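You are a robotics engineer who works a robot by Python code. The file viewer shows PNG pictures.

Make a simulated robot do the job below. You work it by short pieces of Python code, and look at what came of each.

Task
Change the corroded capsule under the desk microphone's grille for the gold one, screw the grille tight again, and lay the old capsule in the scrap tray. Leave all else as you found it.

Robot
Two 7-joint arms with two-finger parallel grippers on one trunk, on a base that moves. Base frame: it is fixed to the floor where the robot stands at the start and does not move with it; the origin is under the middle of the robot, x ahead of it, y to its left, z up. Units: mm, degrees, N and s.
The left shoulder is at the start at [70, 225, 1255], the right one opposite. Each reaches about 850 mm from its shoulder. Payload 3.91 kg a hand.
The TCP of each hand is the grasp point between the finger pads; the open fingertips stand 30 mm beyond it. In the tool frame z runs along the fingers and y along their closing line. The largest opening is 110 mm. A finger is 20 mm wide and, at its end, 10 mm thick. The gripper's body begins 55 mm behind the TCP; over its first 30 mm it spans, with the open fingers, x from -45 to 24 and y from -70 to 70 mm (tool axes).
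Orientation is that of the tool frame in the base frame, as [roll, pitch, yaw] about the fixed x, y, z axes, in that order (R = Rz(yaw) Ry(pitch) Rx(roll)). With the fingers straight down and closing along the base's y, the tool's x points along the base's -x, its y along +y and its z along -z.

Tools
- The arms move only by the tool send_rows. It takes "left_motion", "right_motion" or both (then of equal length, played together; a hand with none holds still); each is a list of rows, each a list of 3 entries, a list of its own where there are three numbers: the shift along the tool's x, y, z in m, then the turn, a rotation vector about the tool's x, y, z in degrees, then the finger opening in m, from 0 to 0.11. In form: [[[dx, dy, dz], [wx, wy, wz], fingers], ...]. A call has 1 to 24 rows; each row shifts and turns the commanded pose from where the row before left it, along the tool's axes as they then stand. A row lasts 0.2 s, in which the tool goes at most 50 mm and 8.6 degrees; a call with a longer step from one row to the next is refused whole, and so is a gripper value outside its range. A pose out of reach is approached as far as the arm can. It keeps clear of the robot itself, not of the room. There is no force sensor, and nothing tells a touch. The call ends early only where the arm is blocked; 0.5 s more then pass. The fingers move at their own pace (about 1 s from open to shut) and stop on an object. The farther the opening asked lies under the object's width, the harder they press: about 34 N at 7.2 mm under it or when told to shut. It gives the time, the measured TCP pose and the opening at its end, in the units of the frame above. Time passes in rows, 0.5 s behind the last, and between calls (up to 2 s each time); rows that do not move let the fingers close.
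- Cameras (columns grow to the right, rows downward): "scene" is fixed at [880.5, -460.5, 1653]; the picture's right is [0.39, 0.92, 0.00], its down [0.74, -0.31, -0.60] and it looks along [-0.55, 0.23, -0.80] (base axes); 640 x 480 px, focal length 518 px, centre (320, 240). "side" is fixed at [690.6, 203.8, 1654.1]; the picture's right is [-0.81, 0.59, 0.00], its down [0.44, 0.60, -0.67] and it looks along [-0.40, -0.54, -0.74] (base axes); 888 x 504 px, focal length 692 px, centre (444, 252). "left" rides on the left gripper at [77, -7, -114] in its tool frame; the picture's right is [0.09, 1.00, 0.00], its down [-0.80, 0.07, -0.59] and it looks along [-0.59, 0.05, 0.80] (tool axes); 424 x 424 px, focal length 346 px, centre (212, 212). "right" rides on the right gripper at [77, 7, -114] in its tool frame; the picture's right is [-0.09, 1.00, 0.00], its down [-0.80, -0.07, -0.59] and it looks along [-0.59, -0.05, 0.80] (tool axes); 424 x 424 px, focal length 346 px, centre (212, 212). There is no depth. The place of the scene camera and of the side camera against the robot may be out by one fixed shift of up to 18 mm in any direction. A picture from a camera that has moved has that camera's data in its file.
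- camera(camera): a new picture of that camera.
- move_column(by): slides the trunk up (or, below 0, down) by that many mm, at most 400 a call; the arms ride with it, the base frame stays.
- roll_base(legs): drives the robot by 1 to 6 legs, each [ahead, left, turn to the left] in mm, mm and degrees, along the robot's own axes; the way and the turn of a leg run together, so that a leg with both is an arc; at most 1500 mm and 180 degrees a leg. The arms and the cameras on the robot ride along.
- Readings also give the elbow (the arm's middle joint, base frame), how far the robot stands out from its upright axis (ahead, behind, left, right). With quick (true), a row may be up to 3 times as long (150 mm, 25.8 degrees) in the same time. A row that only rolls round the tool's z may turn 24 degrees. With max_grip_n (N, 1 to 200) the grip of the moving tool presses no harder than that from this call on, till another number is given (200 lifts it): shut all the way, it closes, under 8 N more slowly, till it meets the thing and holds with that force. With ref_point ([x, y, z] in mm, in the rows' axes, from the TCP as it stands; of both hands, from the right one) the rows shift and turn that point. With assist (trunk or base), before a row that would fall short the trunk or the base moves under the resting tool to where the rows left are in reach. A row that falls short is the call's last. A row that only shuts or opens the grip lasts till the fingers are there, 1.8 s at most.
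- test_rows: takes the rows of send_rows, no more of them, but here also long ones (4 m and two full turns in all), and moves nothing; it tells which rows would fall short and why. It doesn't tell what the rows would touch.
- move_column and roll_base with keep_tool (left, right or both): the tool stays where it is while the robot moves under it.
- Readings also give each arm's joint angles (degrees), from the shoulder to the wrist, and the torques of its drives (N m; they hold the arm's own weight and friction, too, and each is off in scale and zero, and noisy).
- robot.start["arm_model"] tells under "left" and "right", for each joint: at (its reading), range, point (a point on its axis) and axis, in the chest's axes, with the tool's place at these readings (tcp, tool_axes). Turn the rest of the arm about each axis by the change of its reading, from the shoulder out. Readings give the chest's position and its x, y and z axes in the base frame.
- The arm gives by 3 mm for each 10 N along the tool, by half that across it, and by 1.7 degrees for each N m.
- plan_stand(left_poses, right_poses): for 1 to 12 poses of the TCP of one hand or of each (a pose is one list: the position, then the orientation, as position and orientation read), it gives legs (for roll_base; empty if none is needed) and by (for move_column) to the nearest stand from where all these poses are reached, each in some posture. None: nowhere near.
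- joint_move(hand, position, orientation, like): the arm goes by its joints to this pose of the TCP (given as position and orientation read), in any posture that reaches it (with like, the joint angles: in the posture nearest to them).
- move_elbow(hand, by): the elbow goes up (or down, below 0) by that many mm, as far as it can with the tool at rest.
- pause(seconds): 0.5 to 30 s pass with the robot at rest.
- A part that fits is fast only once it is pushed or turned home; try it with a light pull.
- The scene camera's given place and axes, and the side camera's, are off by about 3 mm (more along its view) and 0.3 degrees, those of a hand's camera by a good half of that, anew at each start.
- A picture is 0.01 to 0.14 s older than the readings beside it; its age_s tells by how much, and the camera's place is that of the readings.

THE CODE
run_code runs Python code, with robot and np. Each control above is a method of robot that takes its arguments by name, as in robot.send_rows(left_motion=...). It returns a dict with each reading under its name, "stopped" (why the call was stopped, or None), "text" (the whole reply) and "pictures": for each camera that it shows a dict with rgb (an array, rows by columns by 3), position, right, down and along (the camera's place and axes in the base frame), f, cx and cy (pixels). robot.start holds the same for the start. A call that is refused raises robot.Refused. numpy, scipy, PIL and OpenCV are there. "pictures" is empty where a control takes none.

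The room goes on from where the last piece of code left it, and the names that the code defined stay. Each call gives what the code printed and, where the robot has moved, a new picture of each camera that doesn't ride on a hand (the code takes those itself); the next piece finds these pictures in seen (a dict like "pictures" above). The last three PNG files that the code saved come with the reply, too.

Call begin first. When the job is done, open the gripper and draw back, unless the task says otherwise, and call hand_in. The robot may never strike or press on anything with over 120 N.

Request:
begin()

```text
The code runs in /workdir/runs/start0.
time_s: 0.0
left_position: [305.8, 36.5, 1154.6]
left_orientation: [179.9, -0.1, -179.9]
left_grip_width: 110.0
left_joint angles: [137.7, 24.7, -98.4, 128.2, -70.5, 40.9, -162.5]
left_joint torques: [6.96, 2.65, 2.9, -3.82, -0.02, 0.09, 0.1]
left_elbow: [260.3, 332.4, 1462.5]
right_position: [425.0, -471.0, 1107.2]
right_orientation: [180.0, -0.1, 179.9]
right_grip_width: 110.0
right_joint angles: [-14.9, 122.3, 9.6, 98.1, -77.4, 29.6, 108.5]
right_joint torques: [11.61, 11.19, 6.54, -5.14, -0.17, 0.1, 0.2]
right_elbow: [131.5, -476.2, 1406.1]
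trunk travel left (down, up): [-750.0, 190.0]
robot x, y, heading: [2.8, 0.4, 0.2]
stands out: [473.0, 265.0, 393.0, 552.0]
chest position: [3.6, -1.2, 1254.7]
chest axes: [[1.0, 0.0, -0.0032], [0.0, 1.0, 0.0016], [0.0032, -0.0016, 1.0]]
at 0 s; pictures: scene, side
```

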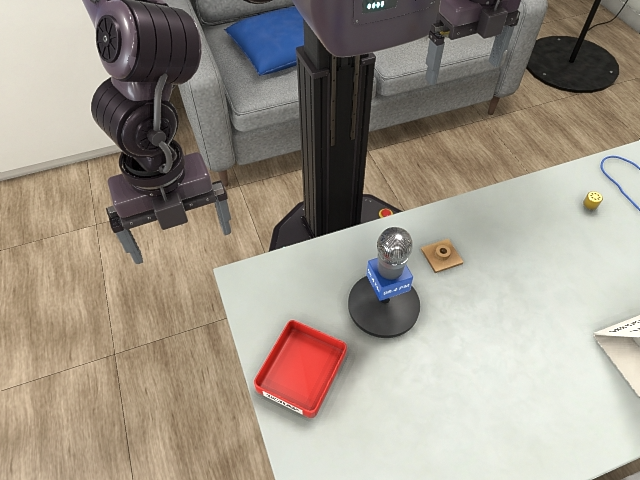

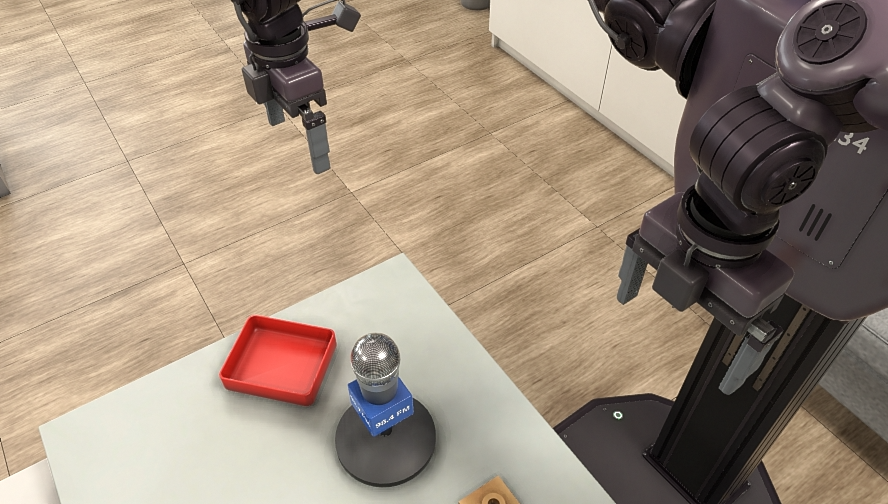

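```python
from PIL import Image
import json
print(robot.start.keys())
print(robot.start['arm_model'])
for k,v in robot.start['pictures'].items():
    print(k,{a:b for a,b in v.items() if a!='rgb'})
l=robot.camera(camera='left'); r=robot.camera(camera='right')
print(l['text'])
L=l['pictures']['left']; Rr=r['pictures']['right']
Image.fromarray(np.hstack([L['rgb'],Rr['rgb']])).save('a.png')
S=robot.start['pictures']['scene']['rgb']
Image.fromarray(S[170:400,320:640]).resize((1280,920),Image.LANCZOS).save('b.png')
S=robot.start['pictures']['side']['rgb']
Image.fromarray(S[300:504,300:550]).resize((1250,1020),Image.LANCZOS).save('c.png')
```

```text
dict_keys(['stopped', 'text', 'time_s', 'left_position', 'left_orientation', 'left_grip_width', 'left_joint angles', 'left_joint torques', 'left_elbow', 'right_position', 'right_orientation', 'right_grip_width', 'right_joint angles', 'right_joint torques', 'right_elbow', 'trunk travel left (down, up)', 'robot x, y, heading', 'stands out', 'chest position', 'chest axes', 'pictures', 'arm_model'])
{'left': {'at': [137.71, 24.68, -98.4, 128.17, -70.47, 40.92, -162.51], 'range': [[-66.0, 170.0], [-23.0, 147.0], [-147.0, 147.0], [2.0, 144.0], [-84.0, 84.0], [-115.0, 115.0], [-172.0, 172.0]], 'point': [[66.0, 157.1, 0.1], [66.0, 227.1, 0.0], [120.9, 264.7, 60.6], [256.5, 334.7, 206.2], [249.9, 55.1, 147.9], [297.0, 40.2, 91.5], [297.3, 40.1, 36.5]], 'axis': [[0.0, -1.0, 0.0016], [-0.7418, 0.0011, 0.6706], [-0.6093, -0.4187, -0.6733], [0.693, 0.1315, -0.7089], [-0.7172, 0.2262, -0.6592], [0.301, 0.9536, -0.0004], [-0.0051, 0.002, 1.0]], 'slides': [False, False, False, False, False, False, False], 'tcp': [298.0, 39.8, -98.5], 'tool_axes': [[-1.0, 0.0005, -0.0051], [0.0005, 1.0, -0.002], [0.0051, -0.002, -1.0]]}, 'right': {'at': [-14.87,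 122.27, 9.63, 98.09, -77.4, 29.6, 108.51], 'range': [[-66.0, 170.0], [-23.0, 147.0], [-147.0, 147.0], [2.0, 144.0], [-84.0, 84.0], [-115.0, 115.0], [-172.0, 172.0]], 'point': [[66.0, -152.9, 0.7], [66.0, -222.9, 0.8], [78.2, -299.0, 47.4], [126.4, -474.6, 153.9], [405.7, -432.0, 111.1], [417.8, -467.2, 46.0], [418.0, -467.3, -9.0]], 'axis': [[0.0, -1.0, 0.0016], [-0.9673, 0.0004, 0.2535], [0.1353, -0.8447, 0.5179], [0.0495, 0.5278, 0.8479], [0.2733, -0.8237, 0.4967], [0.9483, 0.3173, 0.0043], [0.0051, -0.0018, -1.0]], 'slides': [False, False, False, False, False, False, False], 'tcp': [418.7, -467.6, -144.0], 'tool_axes': [[-1.0, 0.0002, -0.0051], [0.0002, 1.0, -0.0018], [0.0051, -0.0018, -1.0]]}}
scene {'position': array([ 880.5, -460.5, 1653. ]), 'right': array([0.3917, 0.9201, 0.    ]), 'down': array([ 0.7393, -0.3148, -0.5952]), 'along': array([-0.5477,  0.2332, -0.8035]), 'f': 517.5, 'cx': 320.0, 'cy': 240.0, 'age_s': 0.112}
right {'position': array([ 348.2, -464. , 1220.7]), 'right': array([0.0878, 0.9961, 0.    ]), 'down': array([ 0.8024, -0.0707,  0.5926]), 'along': array([ 0.5903, -0.052 , -0.8055]), 'f': 346.0, 'cx': 212.0, 'cy': 212.0, 'age_s': 0.046}
left {'position': array([ 228.1,   29.1, 1268.1]), 'right': array([-0.0874,  0.9962,  0.0019]), 'down': array([0.8006, 0.0691, 0.5951]), 'along': array([ 0.5928,  0.0536, -0.8036]), 'f': 346.0, 'cx': 212.0, 'cy': 212.0, 'age_s': 0.042}
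side {'position': array([ 690.6,  203.8, 1654.1]), 'right': array([-0.8063,  0.5915,  0.    ]), 'down': array([ 0.4366,  0.5951, -0.6747]), 'along': array([-0.3991, -0.544 , -0.7381]), 'f': 692.4, 'cx': 444.0, 'cy': 252.0, 'age_s': 0.073}
taken
at 0 s; pictures: a.png, b.png, c.png
```

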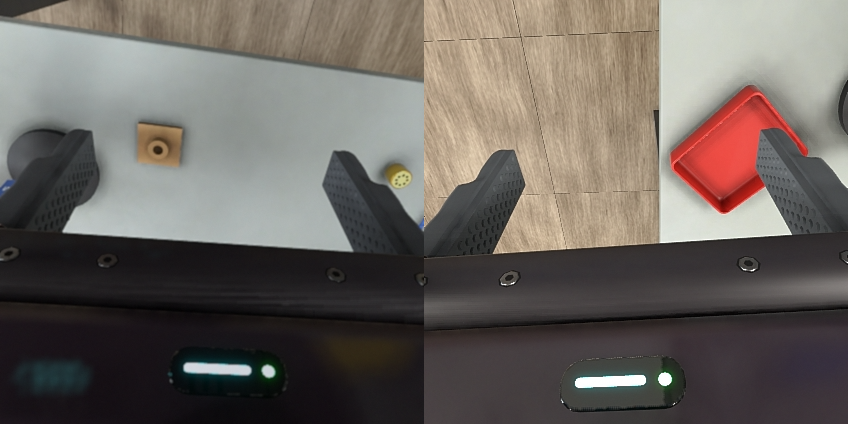

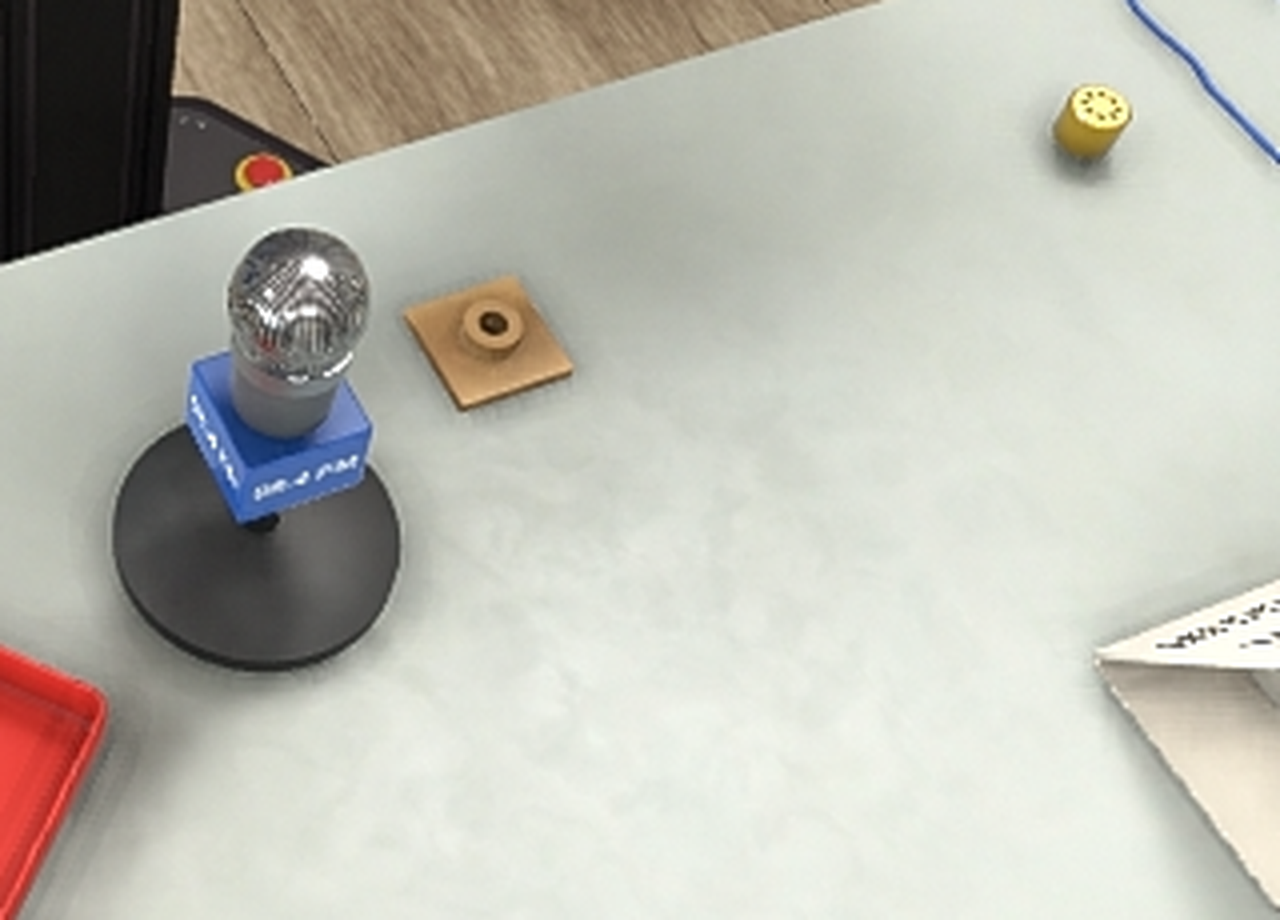

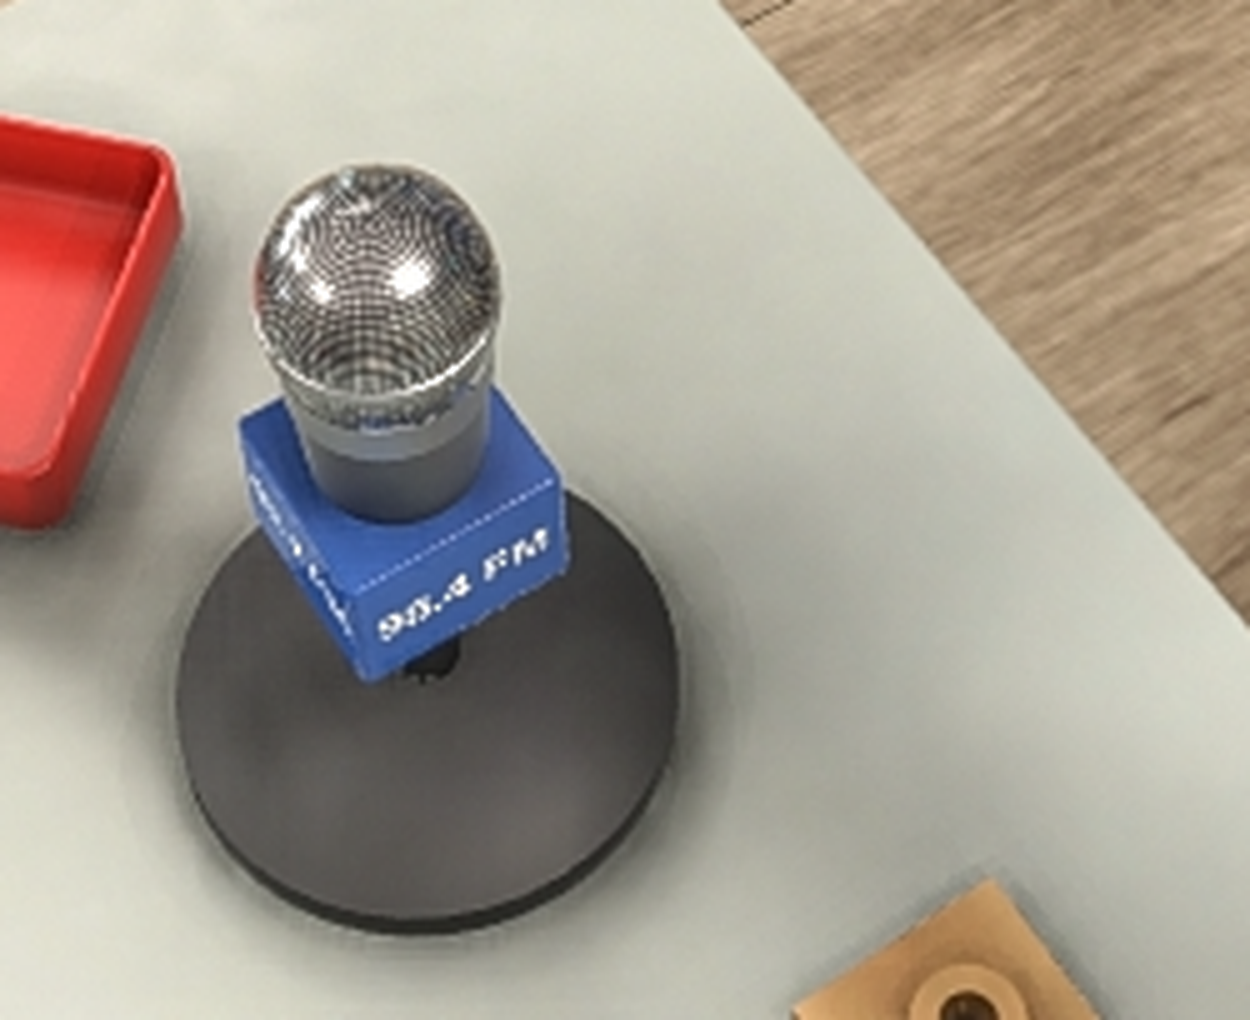

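```python
from scipy.spatial.transform import Rotation as Rot
import cv2
def ray(c,u,v):
    d=c['along']+c['right']*(u-c['cx'])/c['f']+c['down']*(v-c['cy'])/c['f']
    return np.array(c['position'],float), d/np.linalg.norm(d)
def tri(*obs):
    A=np.zeros((3,3));b=np.zeros(3);rs=[]
    for c,u,v in obs:
        p,d=ray(c,u,v);M=np.eye(3)-np.outer(d,d);A+=M;b+=M@p;rs.append((p,M))
    x=np.linalg.solve(A,b)
    return x.round(1),[round(float(np.linalg.norm(M@(x-p))),1) for p,M in rs]
def onz(c,u,v,z):
    p,d=ray(c,u,v);return (p+d*(z-p[2])/d[2]).round(1)
def proj(c,X):
    q=np.array(X,float)-c['position'];w=q@c['along']
    return np.array([c['cx']+c['f']*(q@c['right'])/w,c['cy']+c['f']*(q@c['down'])/w])
SC=robot.start['pictures']['scene'];SD=robot.start['pictures']['side']
print('ball',tri((SC,320+300/4,170+298/4),(SD,300+378/5,300+285/5)))
print('holder hole',tri((SC,320+493/4,170+323/4),(SD,300+968/5,300+1015/5),(L,158,150)))
print('table corner',tri((SC,213.5,269),(SD,404,253)))
print('gold top',tri((SC,320+1100/4,170+104/4),(L,401,180)))
print('base',tri((SC,320+257/4,170+535/4),(SD,300+428/5,300+690/5)))
print('tray corner',tri((SC,291,320),(SD,334,330),(Rr,750-424,86)))
print('flag corner',tri((SC,320+372/4,170+427/4),(SD,300+358/5,300+590/5)))
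print('flag corner b',tri((SC,320+362/4,170+482/4),(SD,300+370/5,300+680/5)))
```

```text
ball (array([ 502.9, -178.4, 1025.7]), [1.6, 1.6])
holder hole (array([445.5, -25.1, 848.8]), [4.5, 5.2, 4.0])
table corner (array([ 302.7, -435.4,  833.6]), [2.6, 2.6])
gold top (array([456.9, 319.8, 858.7]), [7.1, 7.1])
base (array([ 504. , -176.9,  846.7]), [1.2, 1.2])
tray corner (array([ 471.3, -350.7,  853.8]), [9.3, 5.9, 6.8])
flag corner (array([ 530.5, -152.5,  960.2]), [1.9, 1.9])
flag corner b (array([ 531.7, -151.7,  920.2]), [2.4, 2.4])
at 0 s; pictures: none, as the robot has not moved
```

```python
state=dict(robot.start)
def upd(r):
    for k,v in r.items():
        if k not in('pictures','text'): state[k]=v
    return r
def RM(o): return Rot.from_euler('xyz',o,degrees=True).as_matrix()
def EU(R): return Rot.from_matrix(R).as_euler('xyz',degrees=True)
def pose(h): return np.array(state[h+'_position'],float),RM(state[h+'_orientation'])
def down(yaw): return RM([180,0,yaw])
grip={'left':0.11,'right':0.11}
def mkrows(p0,R0,p1,R1,g,step=30,astep=7,n=None):
    p1=np.array(p1,float)
    rv=Rot.from_matrix(R0.T@R1).as_rotvec()
    if n is None: n=max(1,int(np.ceil(np.linalg.norm(p1-p0)/step)),int(np.ceil(np.degrees(np.linalg.norm(rv))/astep)))
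    rows=[];R=R0.copy();dR=Rot.from_rotvec(rv/n).as_matrix()
    for i in range(n):
        rows.append([list(map(float,R.T@(p1-p0)/n/1000)),list(map(float,np.degrees(rv/n))),float(g)])
        R=R@dR
    return rows
def show(h):
    print(h,state[h+'_position'],state[h+'_orientation'],'w',state[h+'_grip_width'],'q',state[h+'_joint angles'],'tq',state[h+'_joint torques'],'el',state[h+'_elbow'])
def send(h,rows,**kw):
    for i in range(0,len(rows),24):
        r=upd(robot.send_rows(**{h+'_motion':rows[i:i+24]},**kw))
        if r['stopped']:
            print('STOPPED',r['stopped']);break
    return r
def goto(h,p,R=None,g=None,step=30,astep=7,quiet=False,**kw):
    p0,R0=pose(h)
    if R is None:R=R0
    if g is not None: grip[h]=g
    r=send(h,mkrows(p0,R0,p,R,grip[h],step,astep),**kw)
    if not quiet: show(h)
    return r
def test(h,p,R):
    p0,R0=pose(h)
    r=robot.test_rows(**{h+'_motion':mkrows(p0,R0,p,R,grip[h],n=12)})
    print(r['text'])
def cam(n):
    r=robot.camera(camera=n);return r['pictures'][n]
def save(c,name,box=None,s=2):
    im=c['rgb']
    if box: im=im[box[1]:box[3],box[0]:box[2]]
    Image.fromarray(im).resize((int(im.shape[1]*s),int(im.shape[0]*s)),Image.BICUBIC).save(name)
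print(onz(SC,595,334,880),onz(SC,595,334,830),onz(SC,640,395,830))
for p in [(255,385),(292,320),(347,345),(314,416)]: print(onz(SC,*p,856))
test('left',[420,320,1000],down(180))
test('left',[503,-178,1030],down(180))
test('left',[540,-350,900],down(180))
```

```text
[706.4 103.4 880. ] [695.2 139.8 830. ] [810.  132.9 830. ]
[ 560.3 -436.3  856. ]
[ 475.9 -340.6  856. ]
[ 555.2 -273.1  856. ]
[ 642.2 -369.   856. ]
left hand would fall short: row 5, 6, 7, 8, 9, 10, 11, 12 (row 5: joint 3, 7 at its end (1 is at the shoulder); short by 17.0 mm and 0.0 degrees; another posture of the arm reaches the last pose; with assist the robot looks for a place from which the rows are in reach)
left hand would fall short: row 10, 11, 12 (row 10: the arm would meet the robot's body; short by 20.0 mm and 0.0 degrees; no clear posture reaches the last pose from here; it does with the base 0.0 mm ahead and -100.0 to the left; it does with the tool turned by [-15.0, 0.0, 0.0] degrees about the base axes; with assist the robot looks for a place from which the rows are in reach)
left hand would fall short: row 6, 7, 8, 9, 10, 11, 12 (row 6: the arm would meet the robot's body; short by 11.0 mm and 0.0 degrees; no clear posture reaches the last pose from here; it does with the base 0.0 mm ahead and -300.0 to the left; with assist the robot looks for a place from which the rows are in reach)
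at 0 s; pictures: scene, side
```

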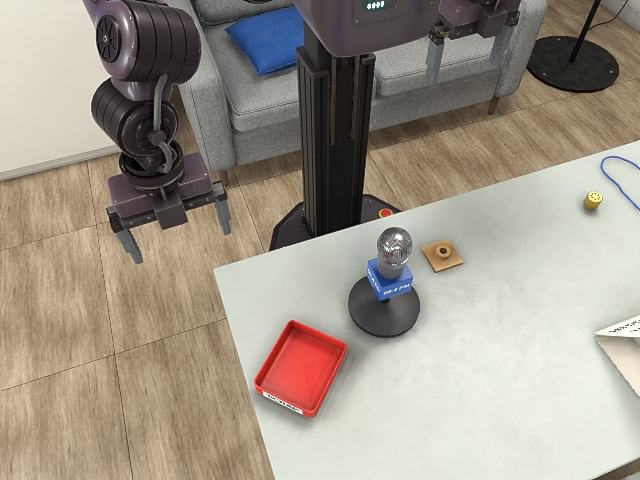

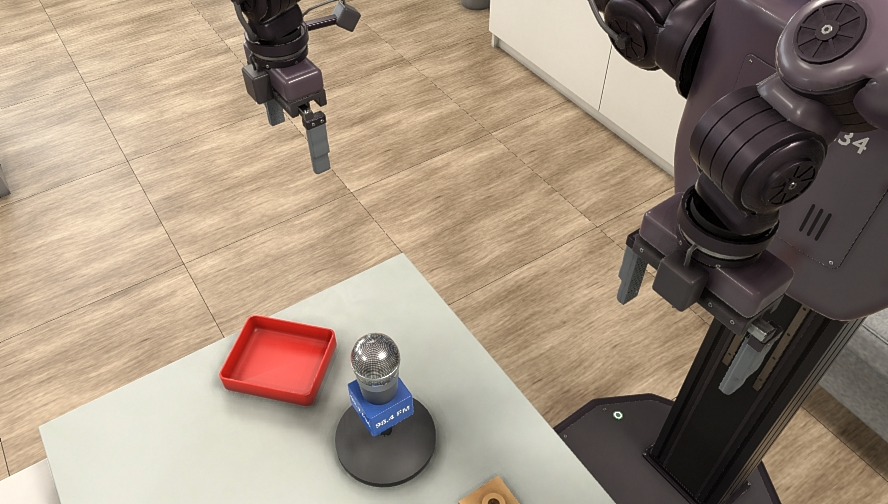

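```python
from scipy.optimize import least_squares
AM=robot.start['arm_model']
def fk(h,q,full=False):
    m=AM[h];T=np.eye(4);pts=[]
    for i in range(7):
        a=np.array(m['axis'][i]);a=a/np.linalg.norm(a);p=np.array(m['point'][i])
        pts.append(T[:3,:3]@p+T[:3,3])
        R=Rot.from_rotvec(a*np.radians(q[i]-m['at'][i])).as_matrix()
        Ti=np.eye(4);Ti[:3,:3]=R;Ti[:3,3]=p-R@p;T=T@Ti
    P=T[:3,:3]@np.array(m['tcp'])+T[:3,3];Rm=T[:3,:3]@np.array(m['tool_axes']).T
    return (P,Rm,np.array(pts)) if full else (P,Rm)
def chest(): return np.array(state['chest position']),np.array(state['chest axes']).T
def ik(h,p,R,q0=None,ch=None,n=12,seed=0):
    cp,cR=ch or chest()
    pc=cR.T@(np.array(p)-cp);Rc=cR.T@R
    rg=np.array(AM[h]['range']);mid=rg.mean(1);half=(rg[:,1]-rg[:,0])/2
    def f(q):
        P,Rm=fk(h,q)
        return np.r_[(P-pc),np.degrees(Rot.from_matrix(Rm@Rc.T).as_rotvec())*3,0.6*((q-mid)/half)**3]
    rng=np.random.default_rng(seed);out=[]
    starts=[np.clip(q0,rg[:,0]+1,rg[:,1]-1)] if q0 is not None else [mid+half*rng.uniform(-.8,.8,7) for _ in range(n)]
    for s in starts:
        r=least_squares(f,s,bounds=(rg[:,0],rg[:,1]),max_nfev=60)
        e=np.linalg.norm(r.fun[:6])
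        if e<2 and not any(np.abs(r.x-o[0]).max()<15 for o in out):
            P,Rm,pts=fk(h,r.x,True)
            out.append((r.x.round(0),round(float((half-np.abs(r.x-mid)).min())),(cR@pts[3]+cp).round(0)))
    return out
for h in('left','right'):
    P,Rm=fk(h,state[h+'_joint angles']);cp,cR=chest();print(cR@P+cp,EU(cR@Rm))
import time
t=time.time()
for o in ik('left',[420,320,1000],down(180)):print(o)
print(time.time()-t)
for o in ik('right',[503,-178,1030],down(180)):print(o)
```

```text
[ 301.27829348   38.9708301  1155.20885684] [-1.79998536e+02  1.20747571e-01  1.79993098e+02]
[ 421.63595038 -468.65617024 1108.38635125] [-1.79955932e+02  4.82227398e-02  1.79999229e+02]
(array([ 121.,   65., -125.,  114.,  -79.,    8.,  135.]), 5, array([ 196.,  492., 1316.]))
(array([-38., 128.,  24., 116., -59.,  17., 141.]), 19, array([ 200.,  458., 1394.]))
2.163895606994629
(array([ 119.,   33., -123.,   98.,  -71.,   21.,  151.]), 13, array([ 303., -375., 1370.]))
(array([-61., 147.,  56.,  98., -70.,  22., 151.]), 0, array([ 302., -374., 1373.]))
at 0 s; pictures: none, as the robot has not moved
```

```python
ql=state['left_joint angles']
for yaw in(90,135,225,270):
    print(yaw,ik('left',[430,200,1100],down(yaw),ql))
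    test('left',[430,200,1100],down(yaw))
```

```text
90 []
left hand would fall short: row 3, 4, 5, 6, 7, 8, 9, 10, 11, 12 (row 3: joint 1, 7 at its end (1 is at the shoulder); short by 16.0 mm and 7.0 degrees; another posture of the arm reaches the last pose; with assist the robot looks for a place from which the rows are in reach)
135 []
left hand would fall short: row 4, 5, 6, 7, 8, 9, 10, 11, 12 (row 4: joint 1, 7 at its end (1 is at the shoulder); short by 13.0 mm and 3.0 degrees; another posture of the arm reaches the last pose; with assist the robot looks for a place from which the rows are in reach)
225 [(array([ 140.,   41., -130.,  116.,  -70.,   30., -157.]), 14, array([ 233.,  409., 1428.]))]
every row is in reach
270 [(array([ 138.,   41., -128.,  116.,  -72.,   29., -113.]), 12, array([ 236.,  413., 1422.]))]
every row is in reach
at 0 s; pictures: scene, side
```

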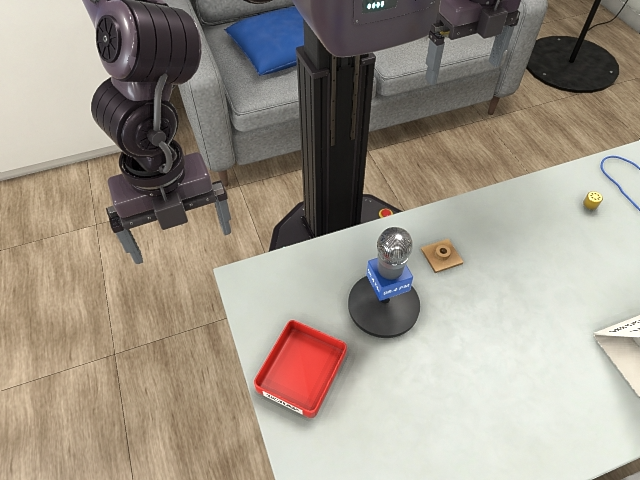

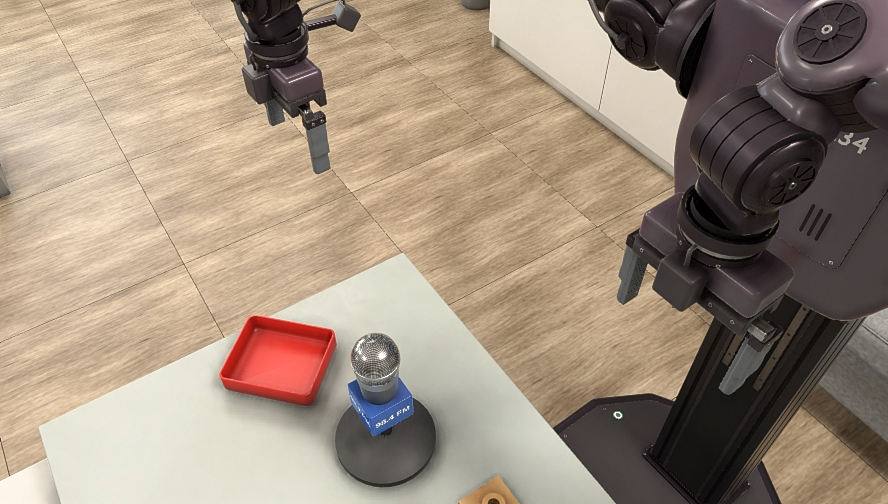

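```python
goto('left',[450,200,1100],down(270))
c1=cam('left');save(c1,'a.png')
```

```text
left [449.5, 198.2, 1100.9] [179.8, 0.1, -90.1] w 110.0 q [134.4, 41.2, -124.7, 112.0, -75.3, 28.5, -115.6] tq [9.59, -2.12, 3.93, -2.82, -0.06, 0.12, 0.13] el [247.0, 410.3, 1412.5]
at 4 s; pictures: scene, side, a.png
```

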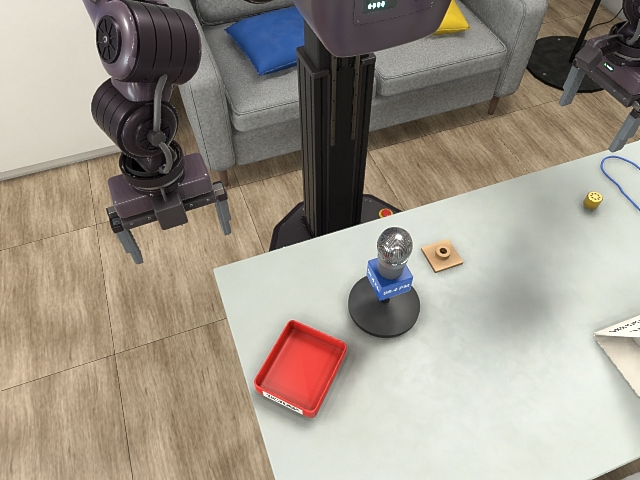

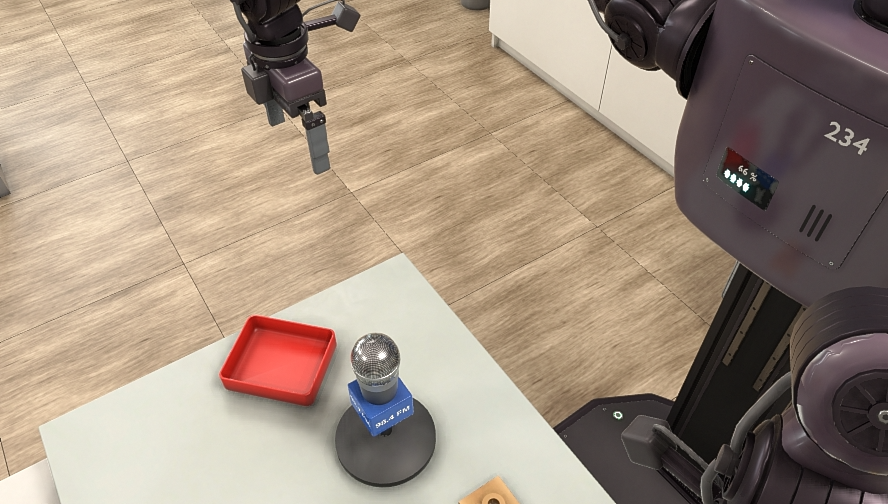

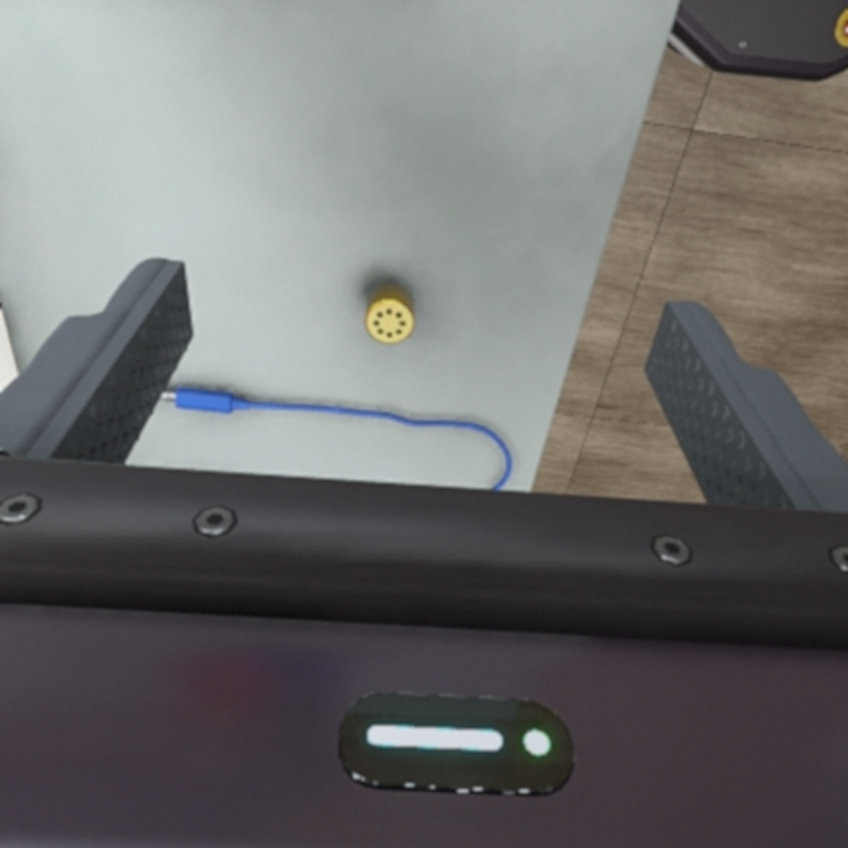

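```python
print(tri((c1,389.5/2,320/2),(L,401,180)), tri((c1,389.5/2,320/2),(SC,595,196)))
Rv=Rot.from_euler('x',30,degrees=True).as_matrix()@down(270)
print(Rv[:,2])
test('left',[455,240,920],Rv)
print(ik('left',[455,240,920],Rv,state['left_joint angles']))
```

```text
(array([458.5, 318. , 848.6]), [0.4, 0.4]) (array([461.7, 309.2, 873.4]), [5.4, 5.4])
[-1.22464680e-16  5.00000000e-01 -8.66025404e-01]
every row is in reach
[(array([ 111.,   14., -141.,  100.,  -73.,    8., -104.]), 6, array([ 351.,  287., 1347.]))]
at 4 s; pictures: scene, side
```

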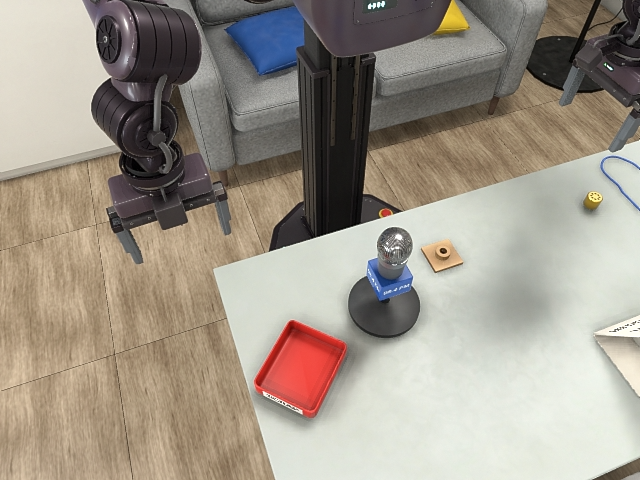

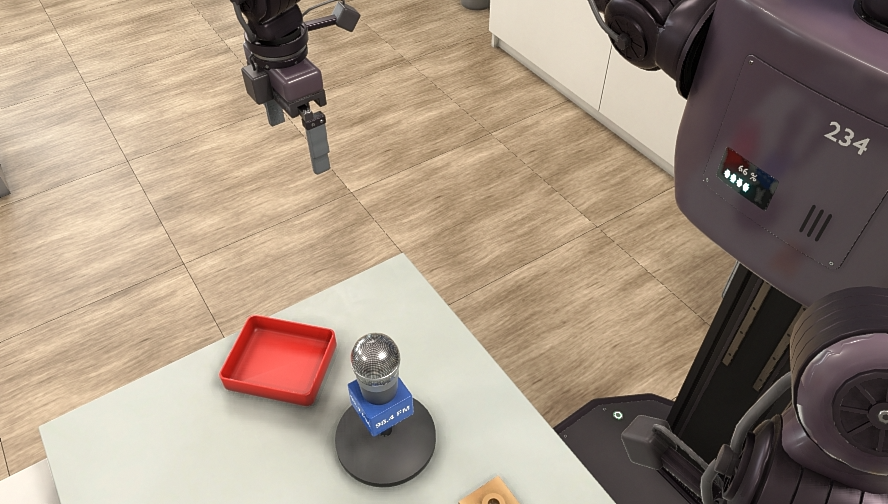

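```python
goto('left',[455,250,920],Rv)
c2=cam('left');save(c2,'a.png')
u,v=proj(c2,[458.5,318,840]);print(u,v)
save(c2,'b.png',(int(u)-60,int(v)-60,int(u)+60,int(v)+60),7)
```

```text
left [454.6, 250.9, 918.7] [-179.7, 29.7, -89.7] w 110.0 q [110.4, 18.6, -139.0, 101.3, -74.6, 4.2, -104.9] tq [11.56, 0.52, 2.82, -1.49, -0.88, -0.12, 0.15] el [346.3, 305.6, 1345.0]
203.44275524189442 136.3818992798736
at 5 s; pictures: scene, side, a.png, b.png
```

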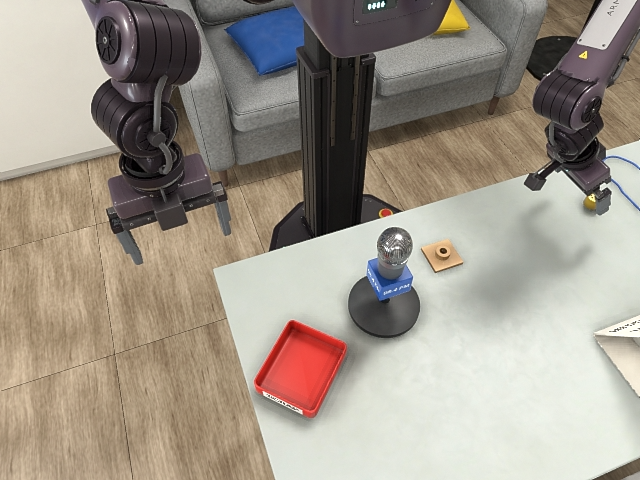

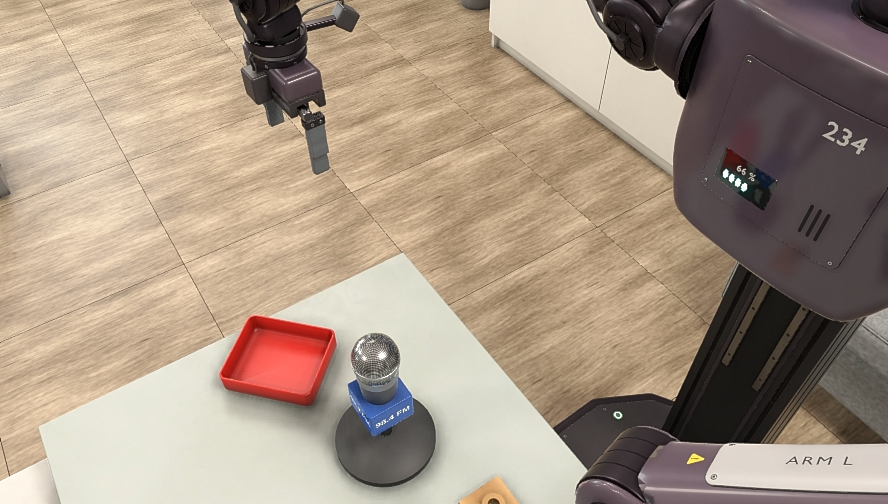

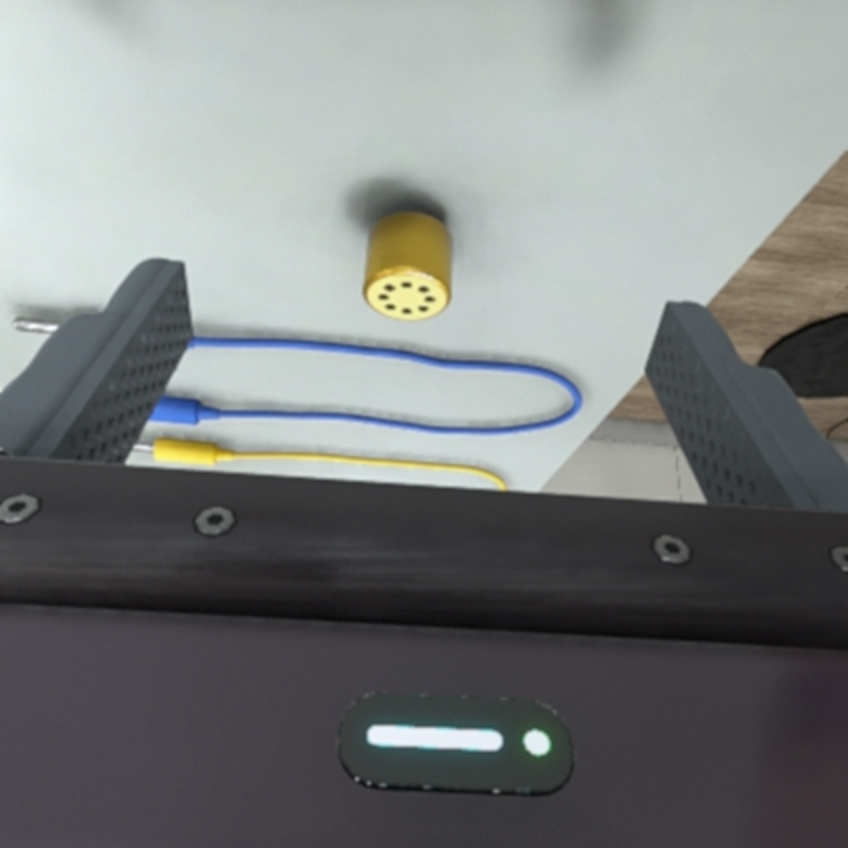

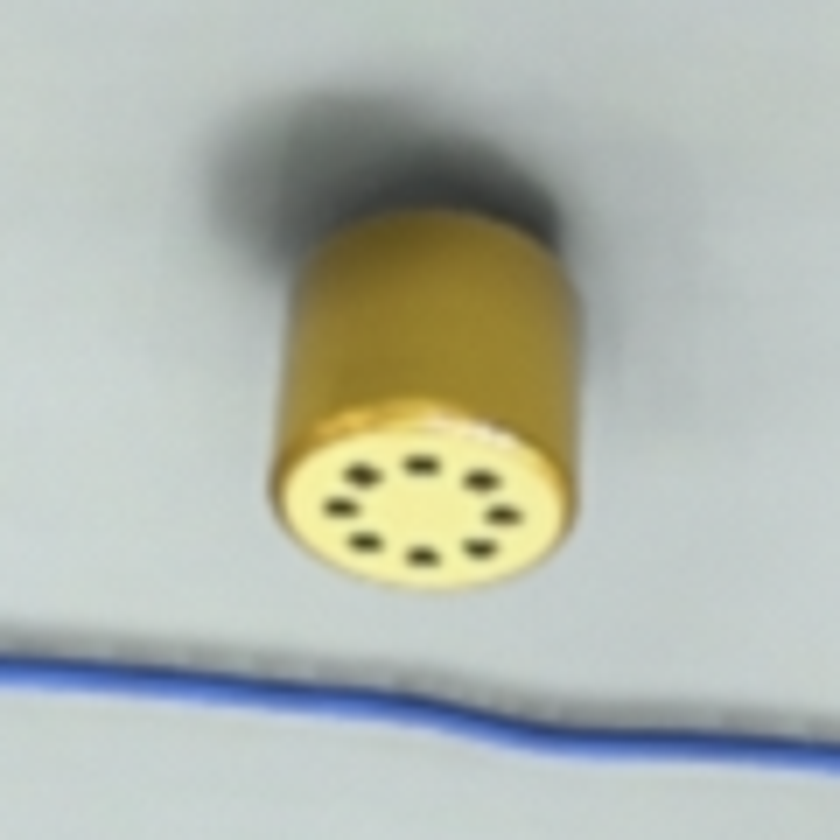

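```python
print(tri((c1,389.5/2,320/2),(L,401,180),(c2,143+422/7,76+511/7)))
print('cable kink',tri((c1,410/2,421/2),(c2,440/2,362/2)))
print('loop',tri((c1,510/2,466/2),(c2,579/2,402/2)))
Rv2=Rot.from_euler('x',50,degrees=True).as_matrix()@down(270)
test('left',[455,240,890],Rv2)
print(ik('left',[455,240,890],Rv2,state['left_joint angles']))
```

```text
(array([458.1, 317.2, 850.1]), [0.6, 0.4, 0.4])
cable kink (array([439.1, 411.1, 821.1]), [0.5, 0.5])
loop (array([361. , 450. , 816.6]), [0.1, 0.1])
every row is in reach
[(array([  99.,   -4., -147.,   85.,  -84.,   10., -100.]), 0, array([ 369.,  193., 1285.]))]
at 5 s; pictures: scene, side
```

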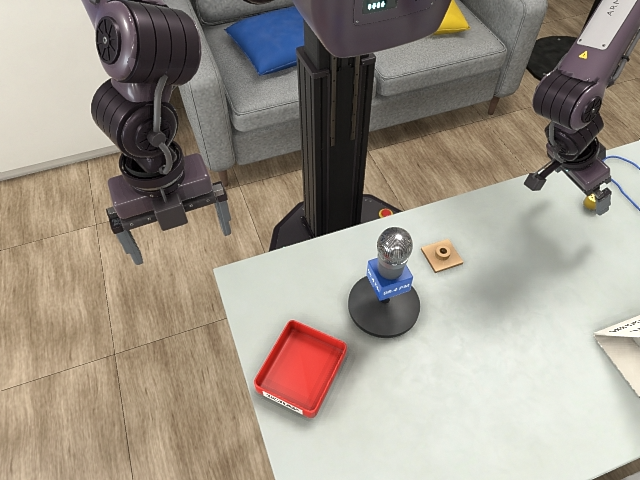

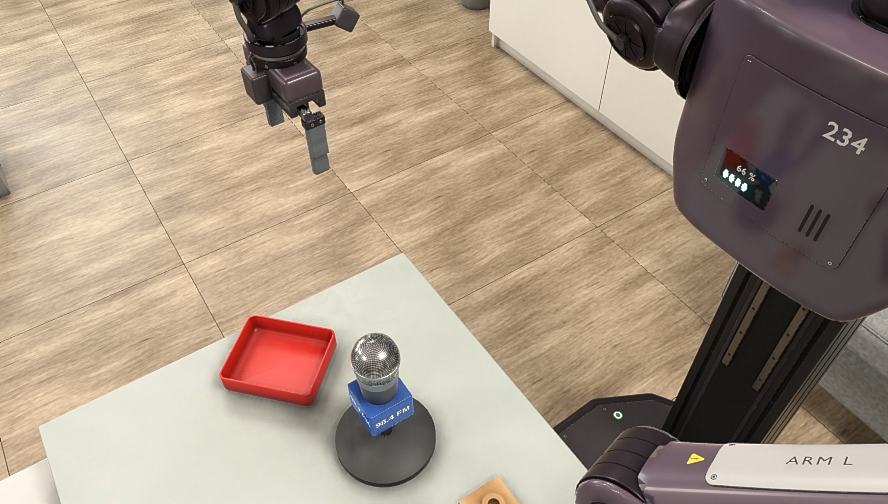

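```python
Rv2=Rot.from_euler('x',48,degrees=True).as_matrix()@down(270)
goto('left',[455,255,872],Rv2)
c3=cam('left');save(c3,'a.png');print(c3['position'])
u,v=proj(c3,[458.5,318,835]);print(u,v)
save(c3,'b.png',(int(u)-60,int(v)-60,int(u)+60,int(v)+60),7)
```

```text
left [454.6, 254.9, 872.0] [180.0, 48.4, -90.2] w 110.0 q [96.7, 1.0, -145.2, 84.9, -83.6, 4.1, -100.7] tq [12.02, 1.85, 1.34, -1.25, -1.21, -0.09, 0.18] el [372.0, 219.3, 1274.3]
[461.  117.7 891. ]
203.35350634604262 147.9043835585887
at 7 s; pictures: scene, side, a.png, b.png
```

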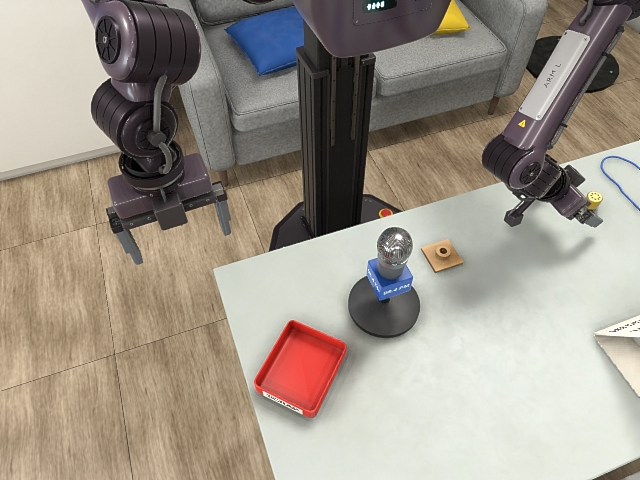

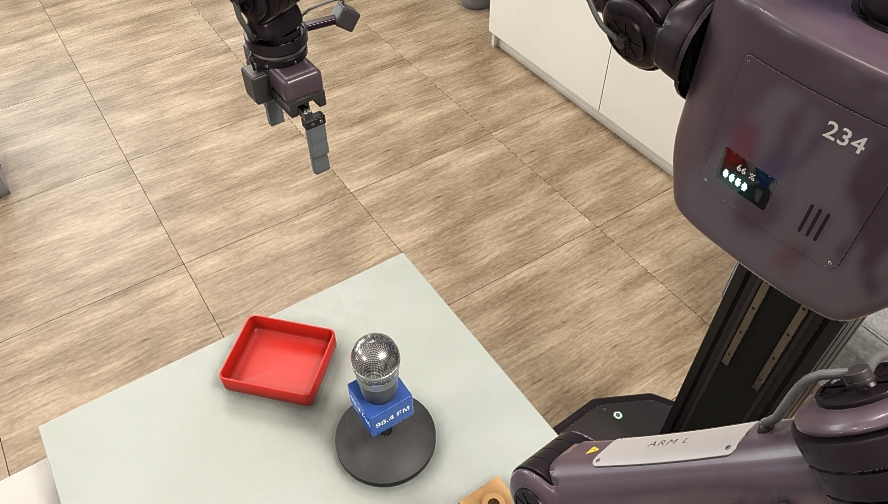

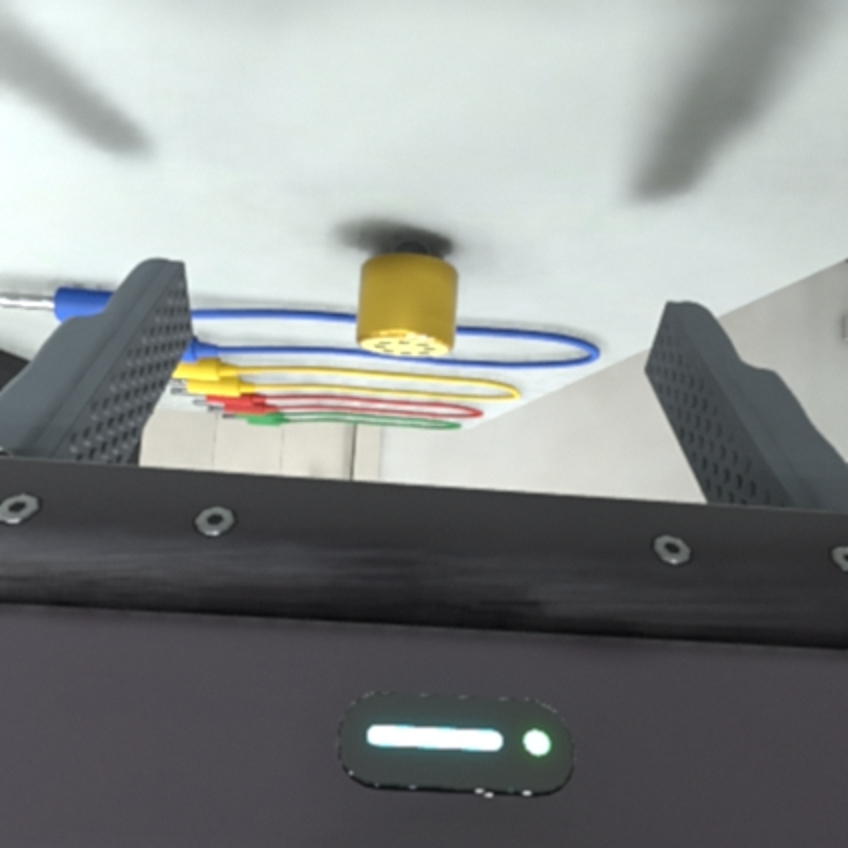

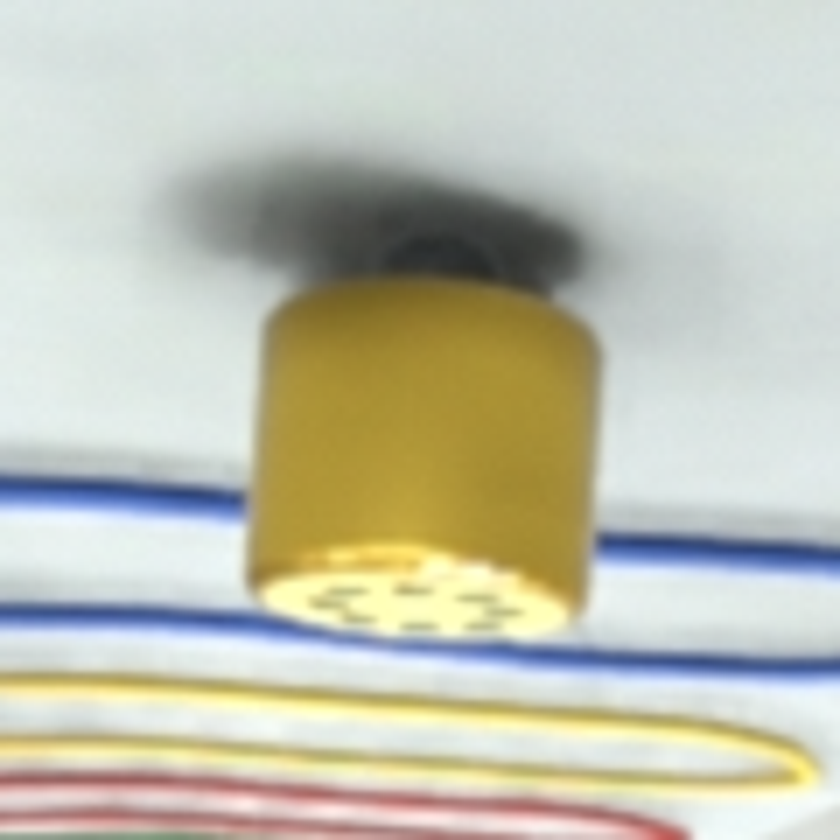

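```python
goto('left',[455,220,950],Rv)
goto('left',[450,150,1060],down(270))
goto('left',[450,100,1060],down(0))
goto('left',[460,40,1060],down(90))
c4=cam('left');save(c4,'a.png')
Rq=Rot.from_euler('x',20,degrees=True).as_matrix()@down(270)
test('right',[500,-290,1090],Rq)
```

```text
left [455.4, 220.9, 950.5] [179.8, 29.9, -90.1] w 110.0 q [115.1, 13.4, -137.9, 101.8, -75.5, 11.2, -102.9] tq [11.39, 0.8, 2.35, -2.02, -0.93, 0.1, 0.14] el [343.8, 282.6, 1366.0]
left [450.1, 151.2, 1059.9] [179.9, -0.1, -89.7] w 110.0 q [128.4, 34.2, -124.2, 112.0, -68.2, 24.7, -106.5] tq [9.65, -0.21, 3.73, -2.35, 0.07, 0.04, 0.06] el [277.6, 381.2, 1405.6]
left [450.3, 98.9, 1061.0] [-180.0, -0.2, -0.1] w 110.0 q [121.4, 28.2, -114.4, 108.3, -73.0, 22.9, -12.3] tq [10.32, 0.64, 4.05, -2.61, -0.05, 0.1, 0.06] el [303.1, 351.8, 1388.9]
left [459.1, 40.7, 1059.3] [-179.8, -0.1, 90.0] w 110.0 q [119.8, 17.4, -113.3, 100.7, -71.0, 25.3, 81.7] tq [11.09, 3.53, 4.0, -2.47, -0.06, 0.07, 0.02] el [326.6, 293.5, 1394.1]
every row is in reach
at 16 s; pictures: scene, side, a.png
```

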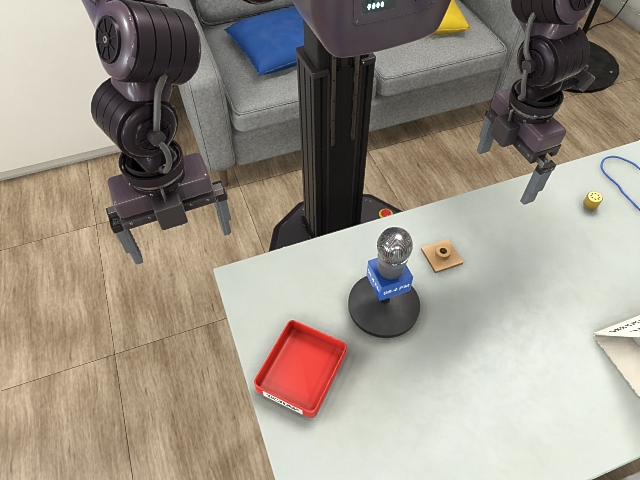

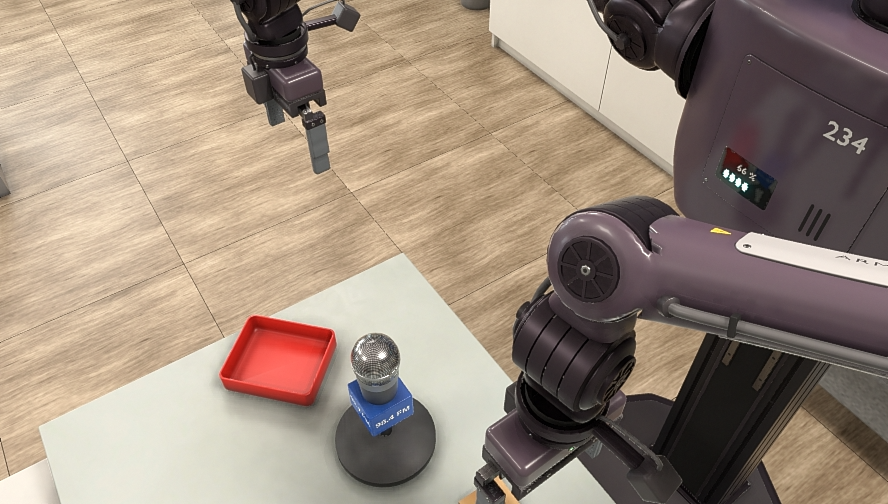

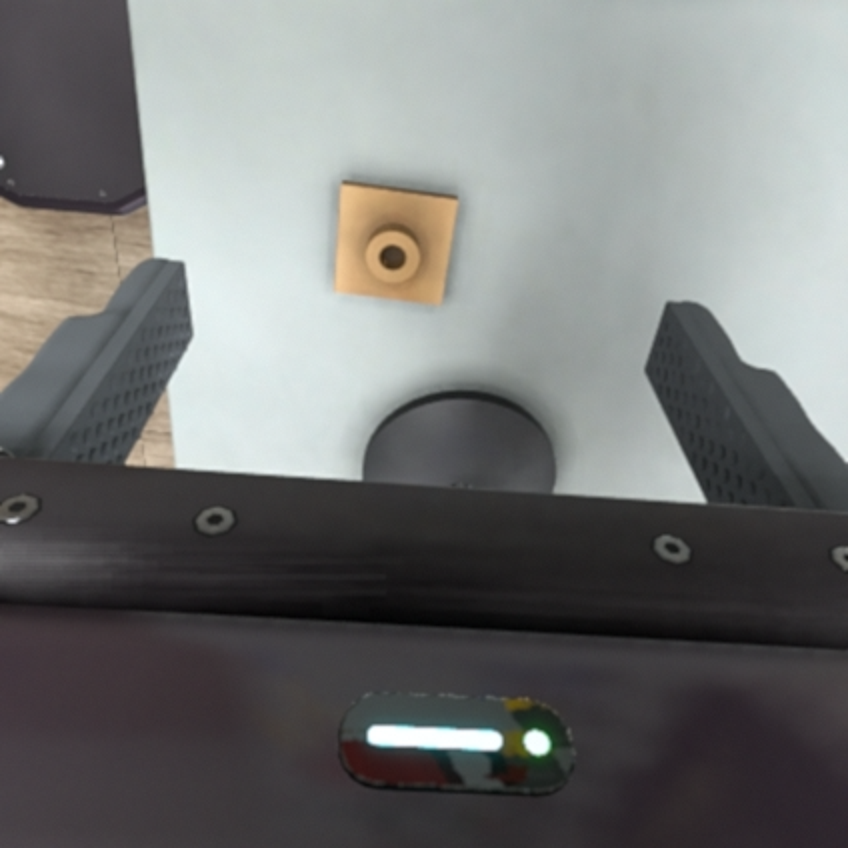

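```python
print('hole',tri((c4,392.5/2,257/2),(L,158,150)))
Rq=Rot.from_euler('x',35,degrees=True).as_matrix()@down(270)
goto('right',[500,-280,1060],Rq)
c5=cam('right');save(c5,'a.png')
```

```text
hole (array([448.7, -26. , 835.4]), [0.9, 0.9])
right [501.4, -279.0, 1059.5] [-179.8, 35.2, -89.7] w 110.0 q [-38.2, 126.2, 21.0, 98.5, -33.1, 50.6, 51.4] tq [15.24, 7.1, 6.82, -4.36, 0.59, 0.37, 0.28] el [198.0, -462.1, 1386.3]
at 20 s; pictures: scene, side, a.png
```

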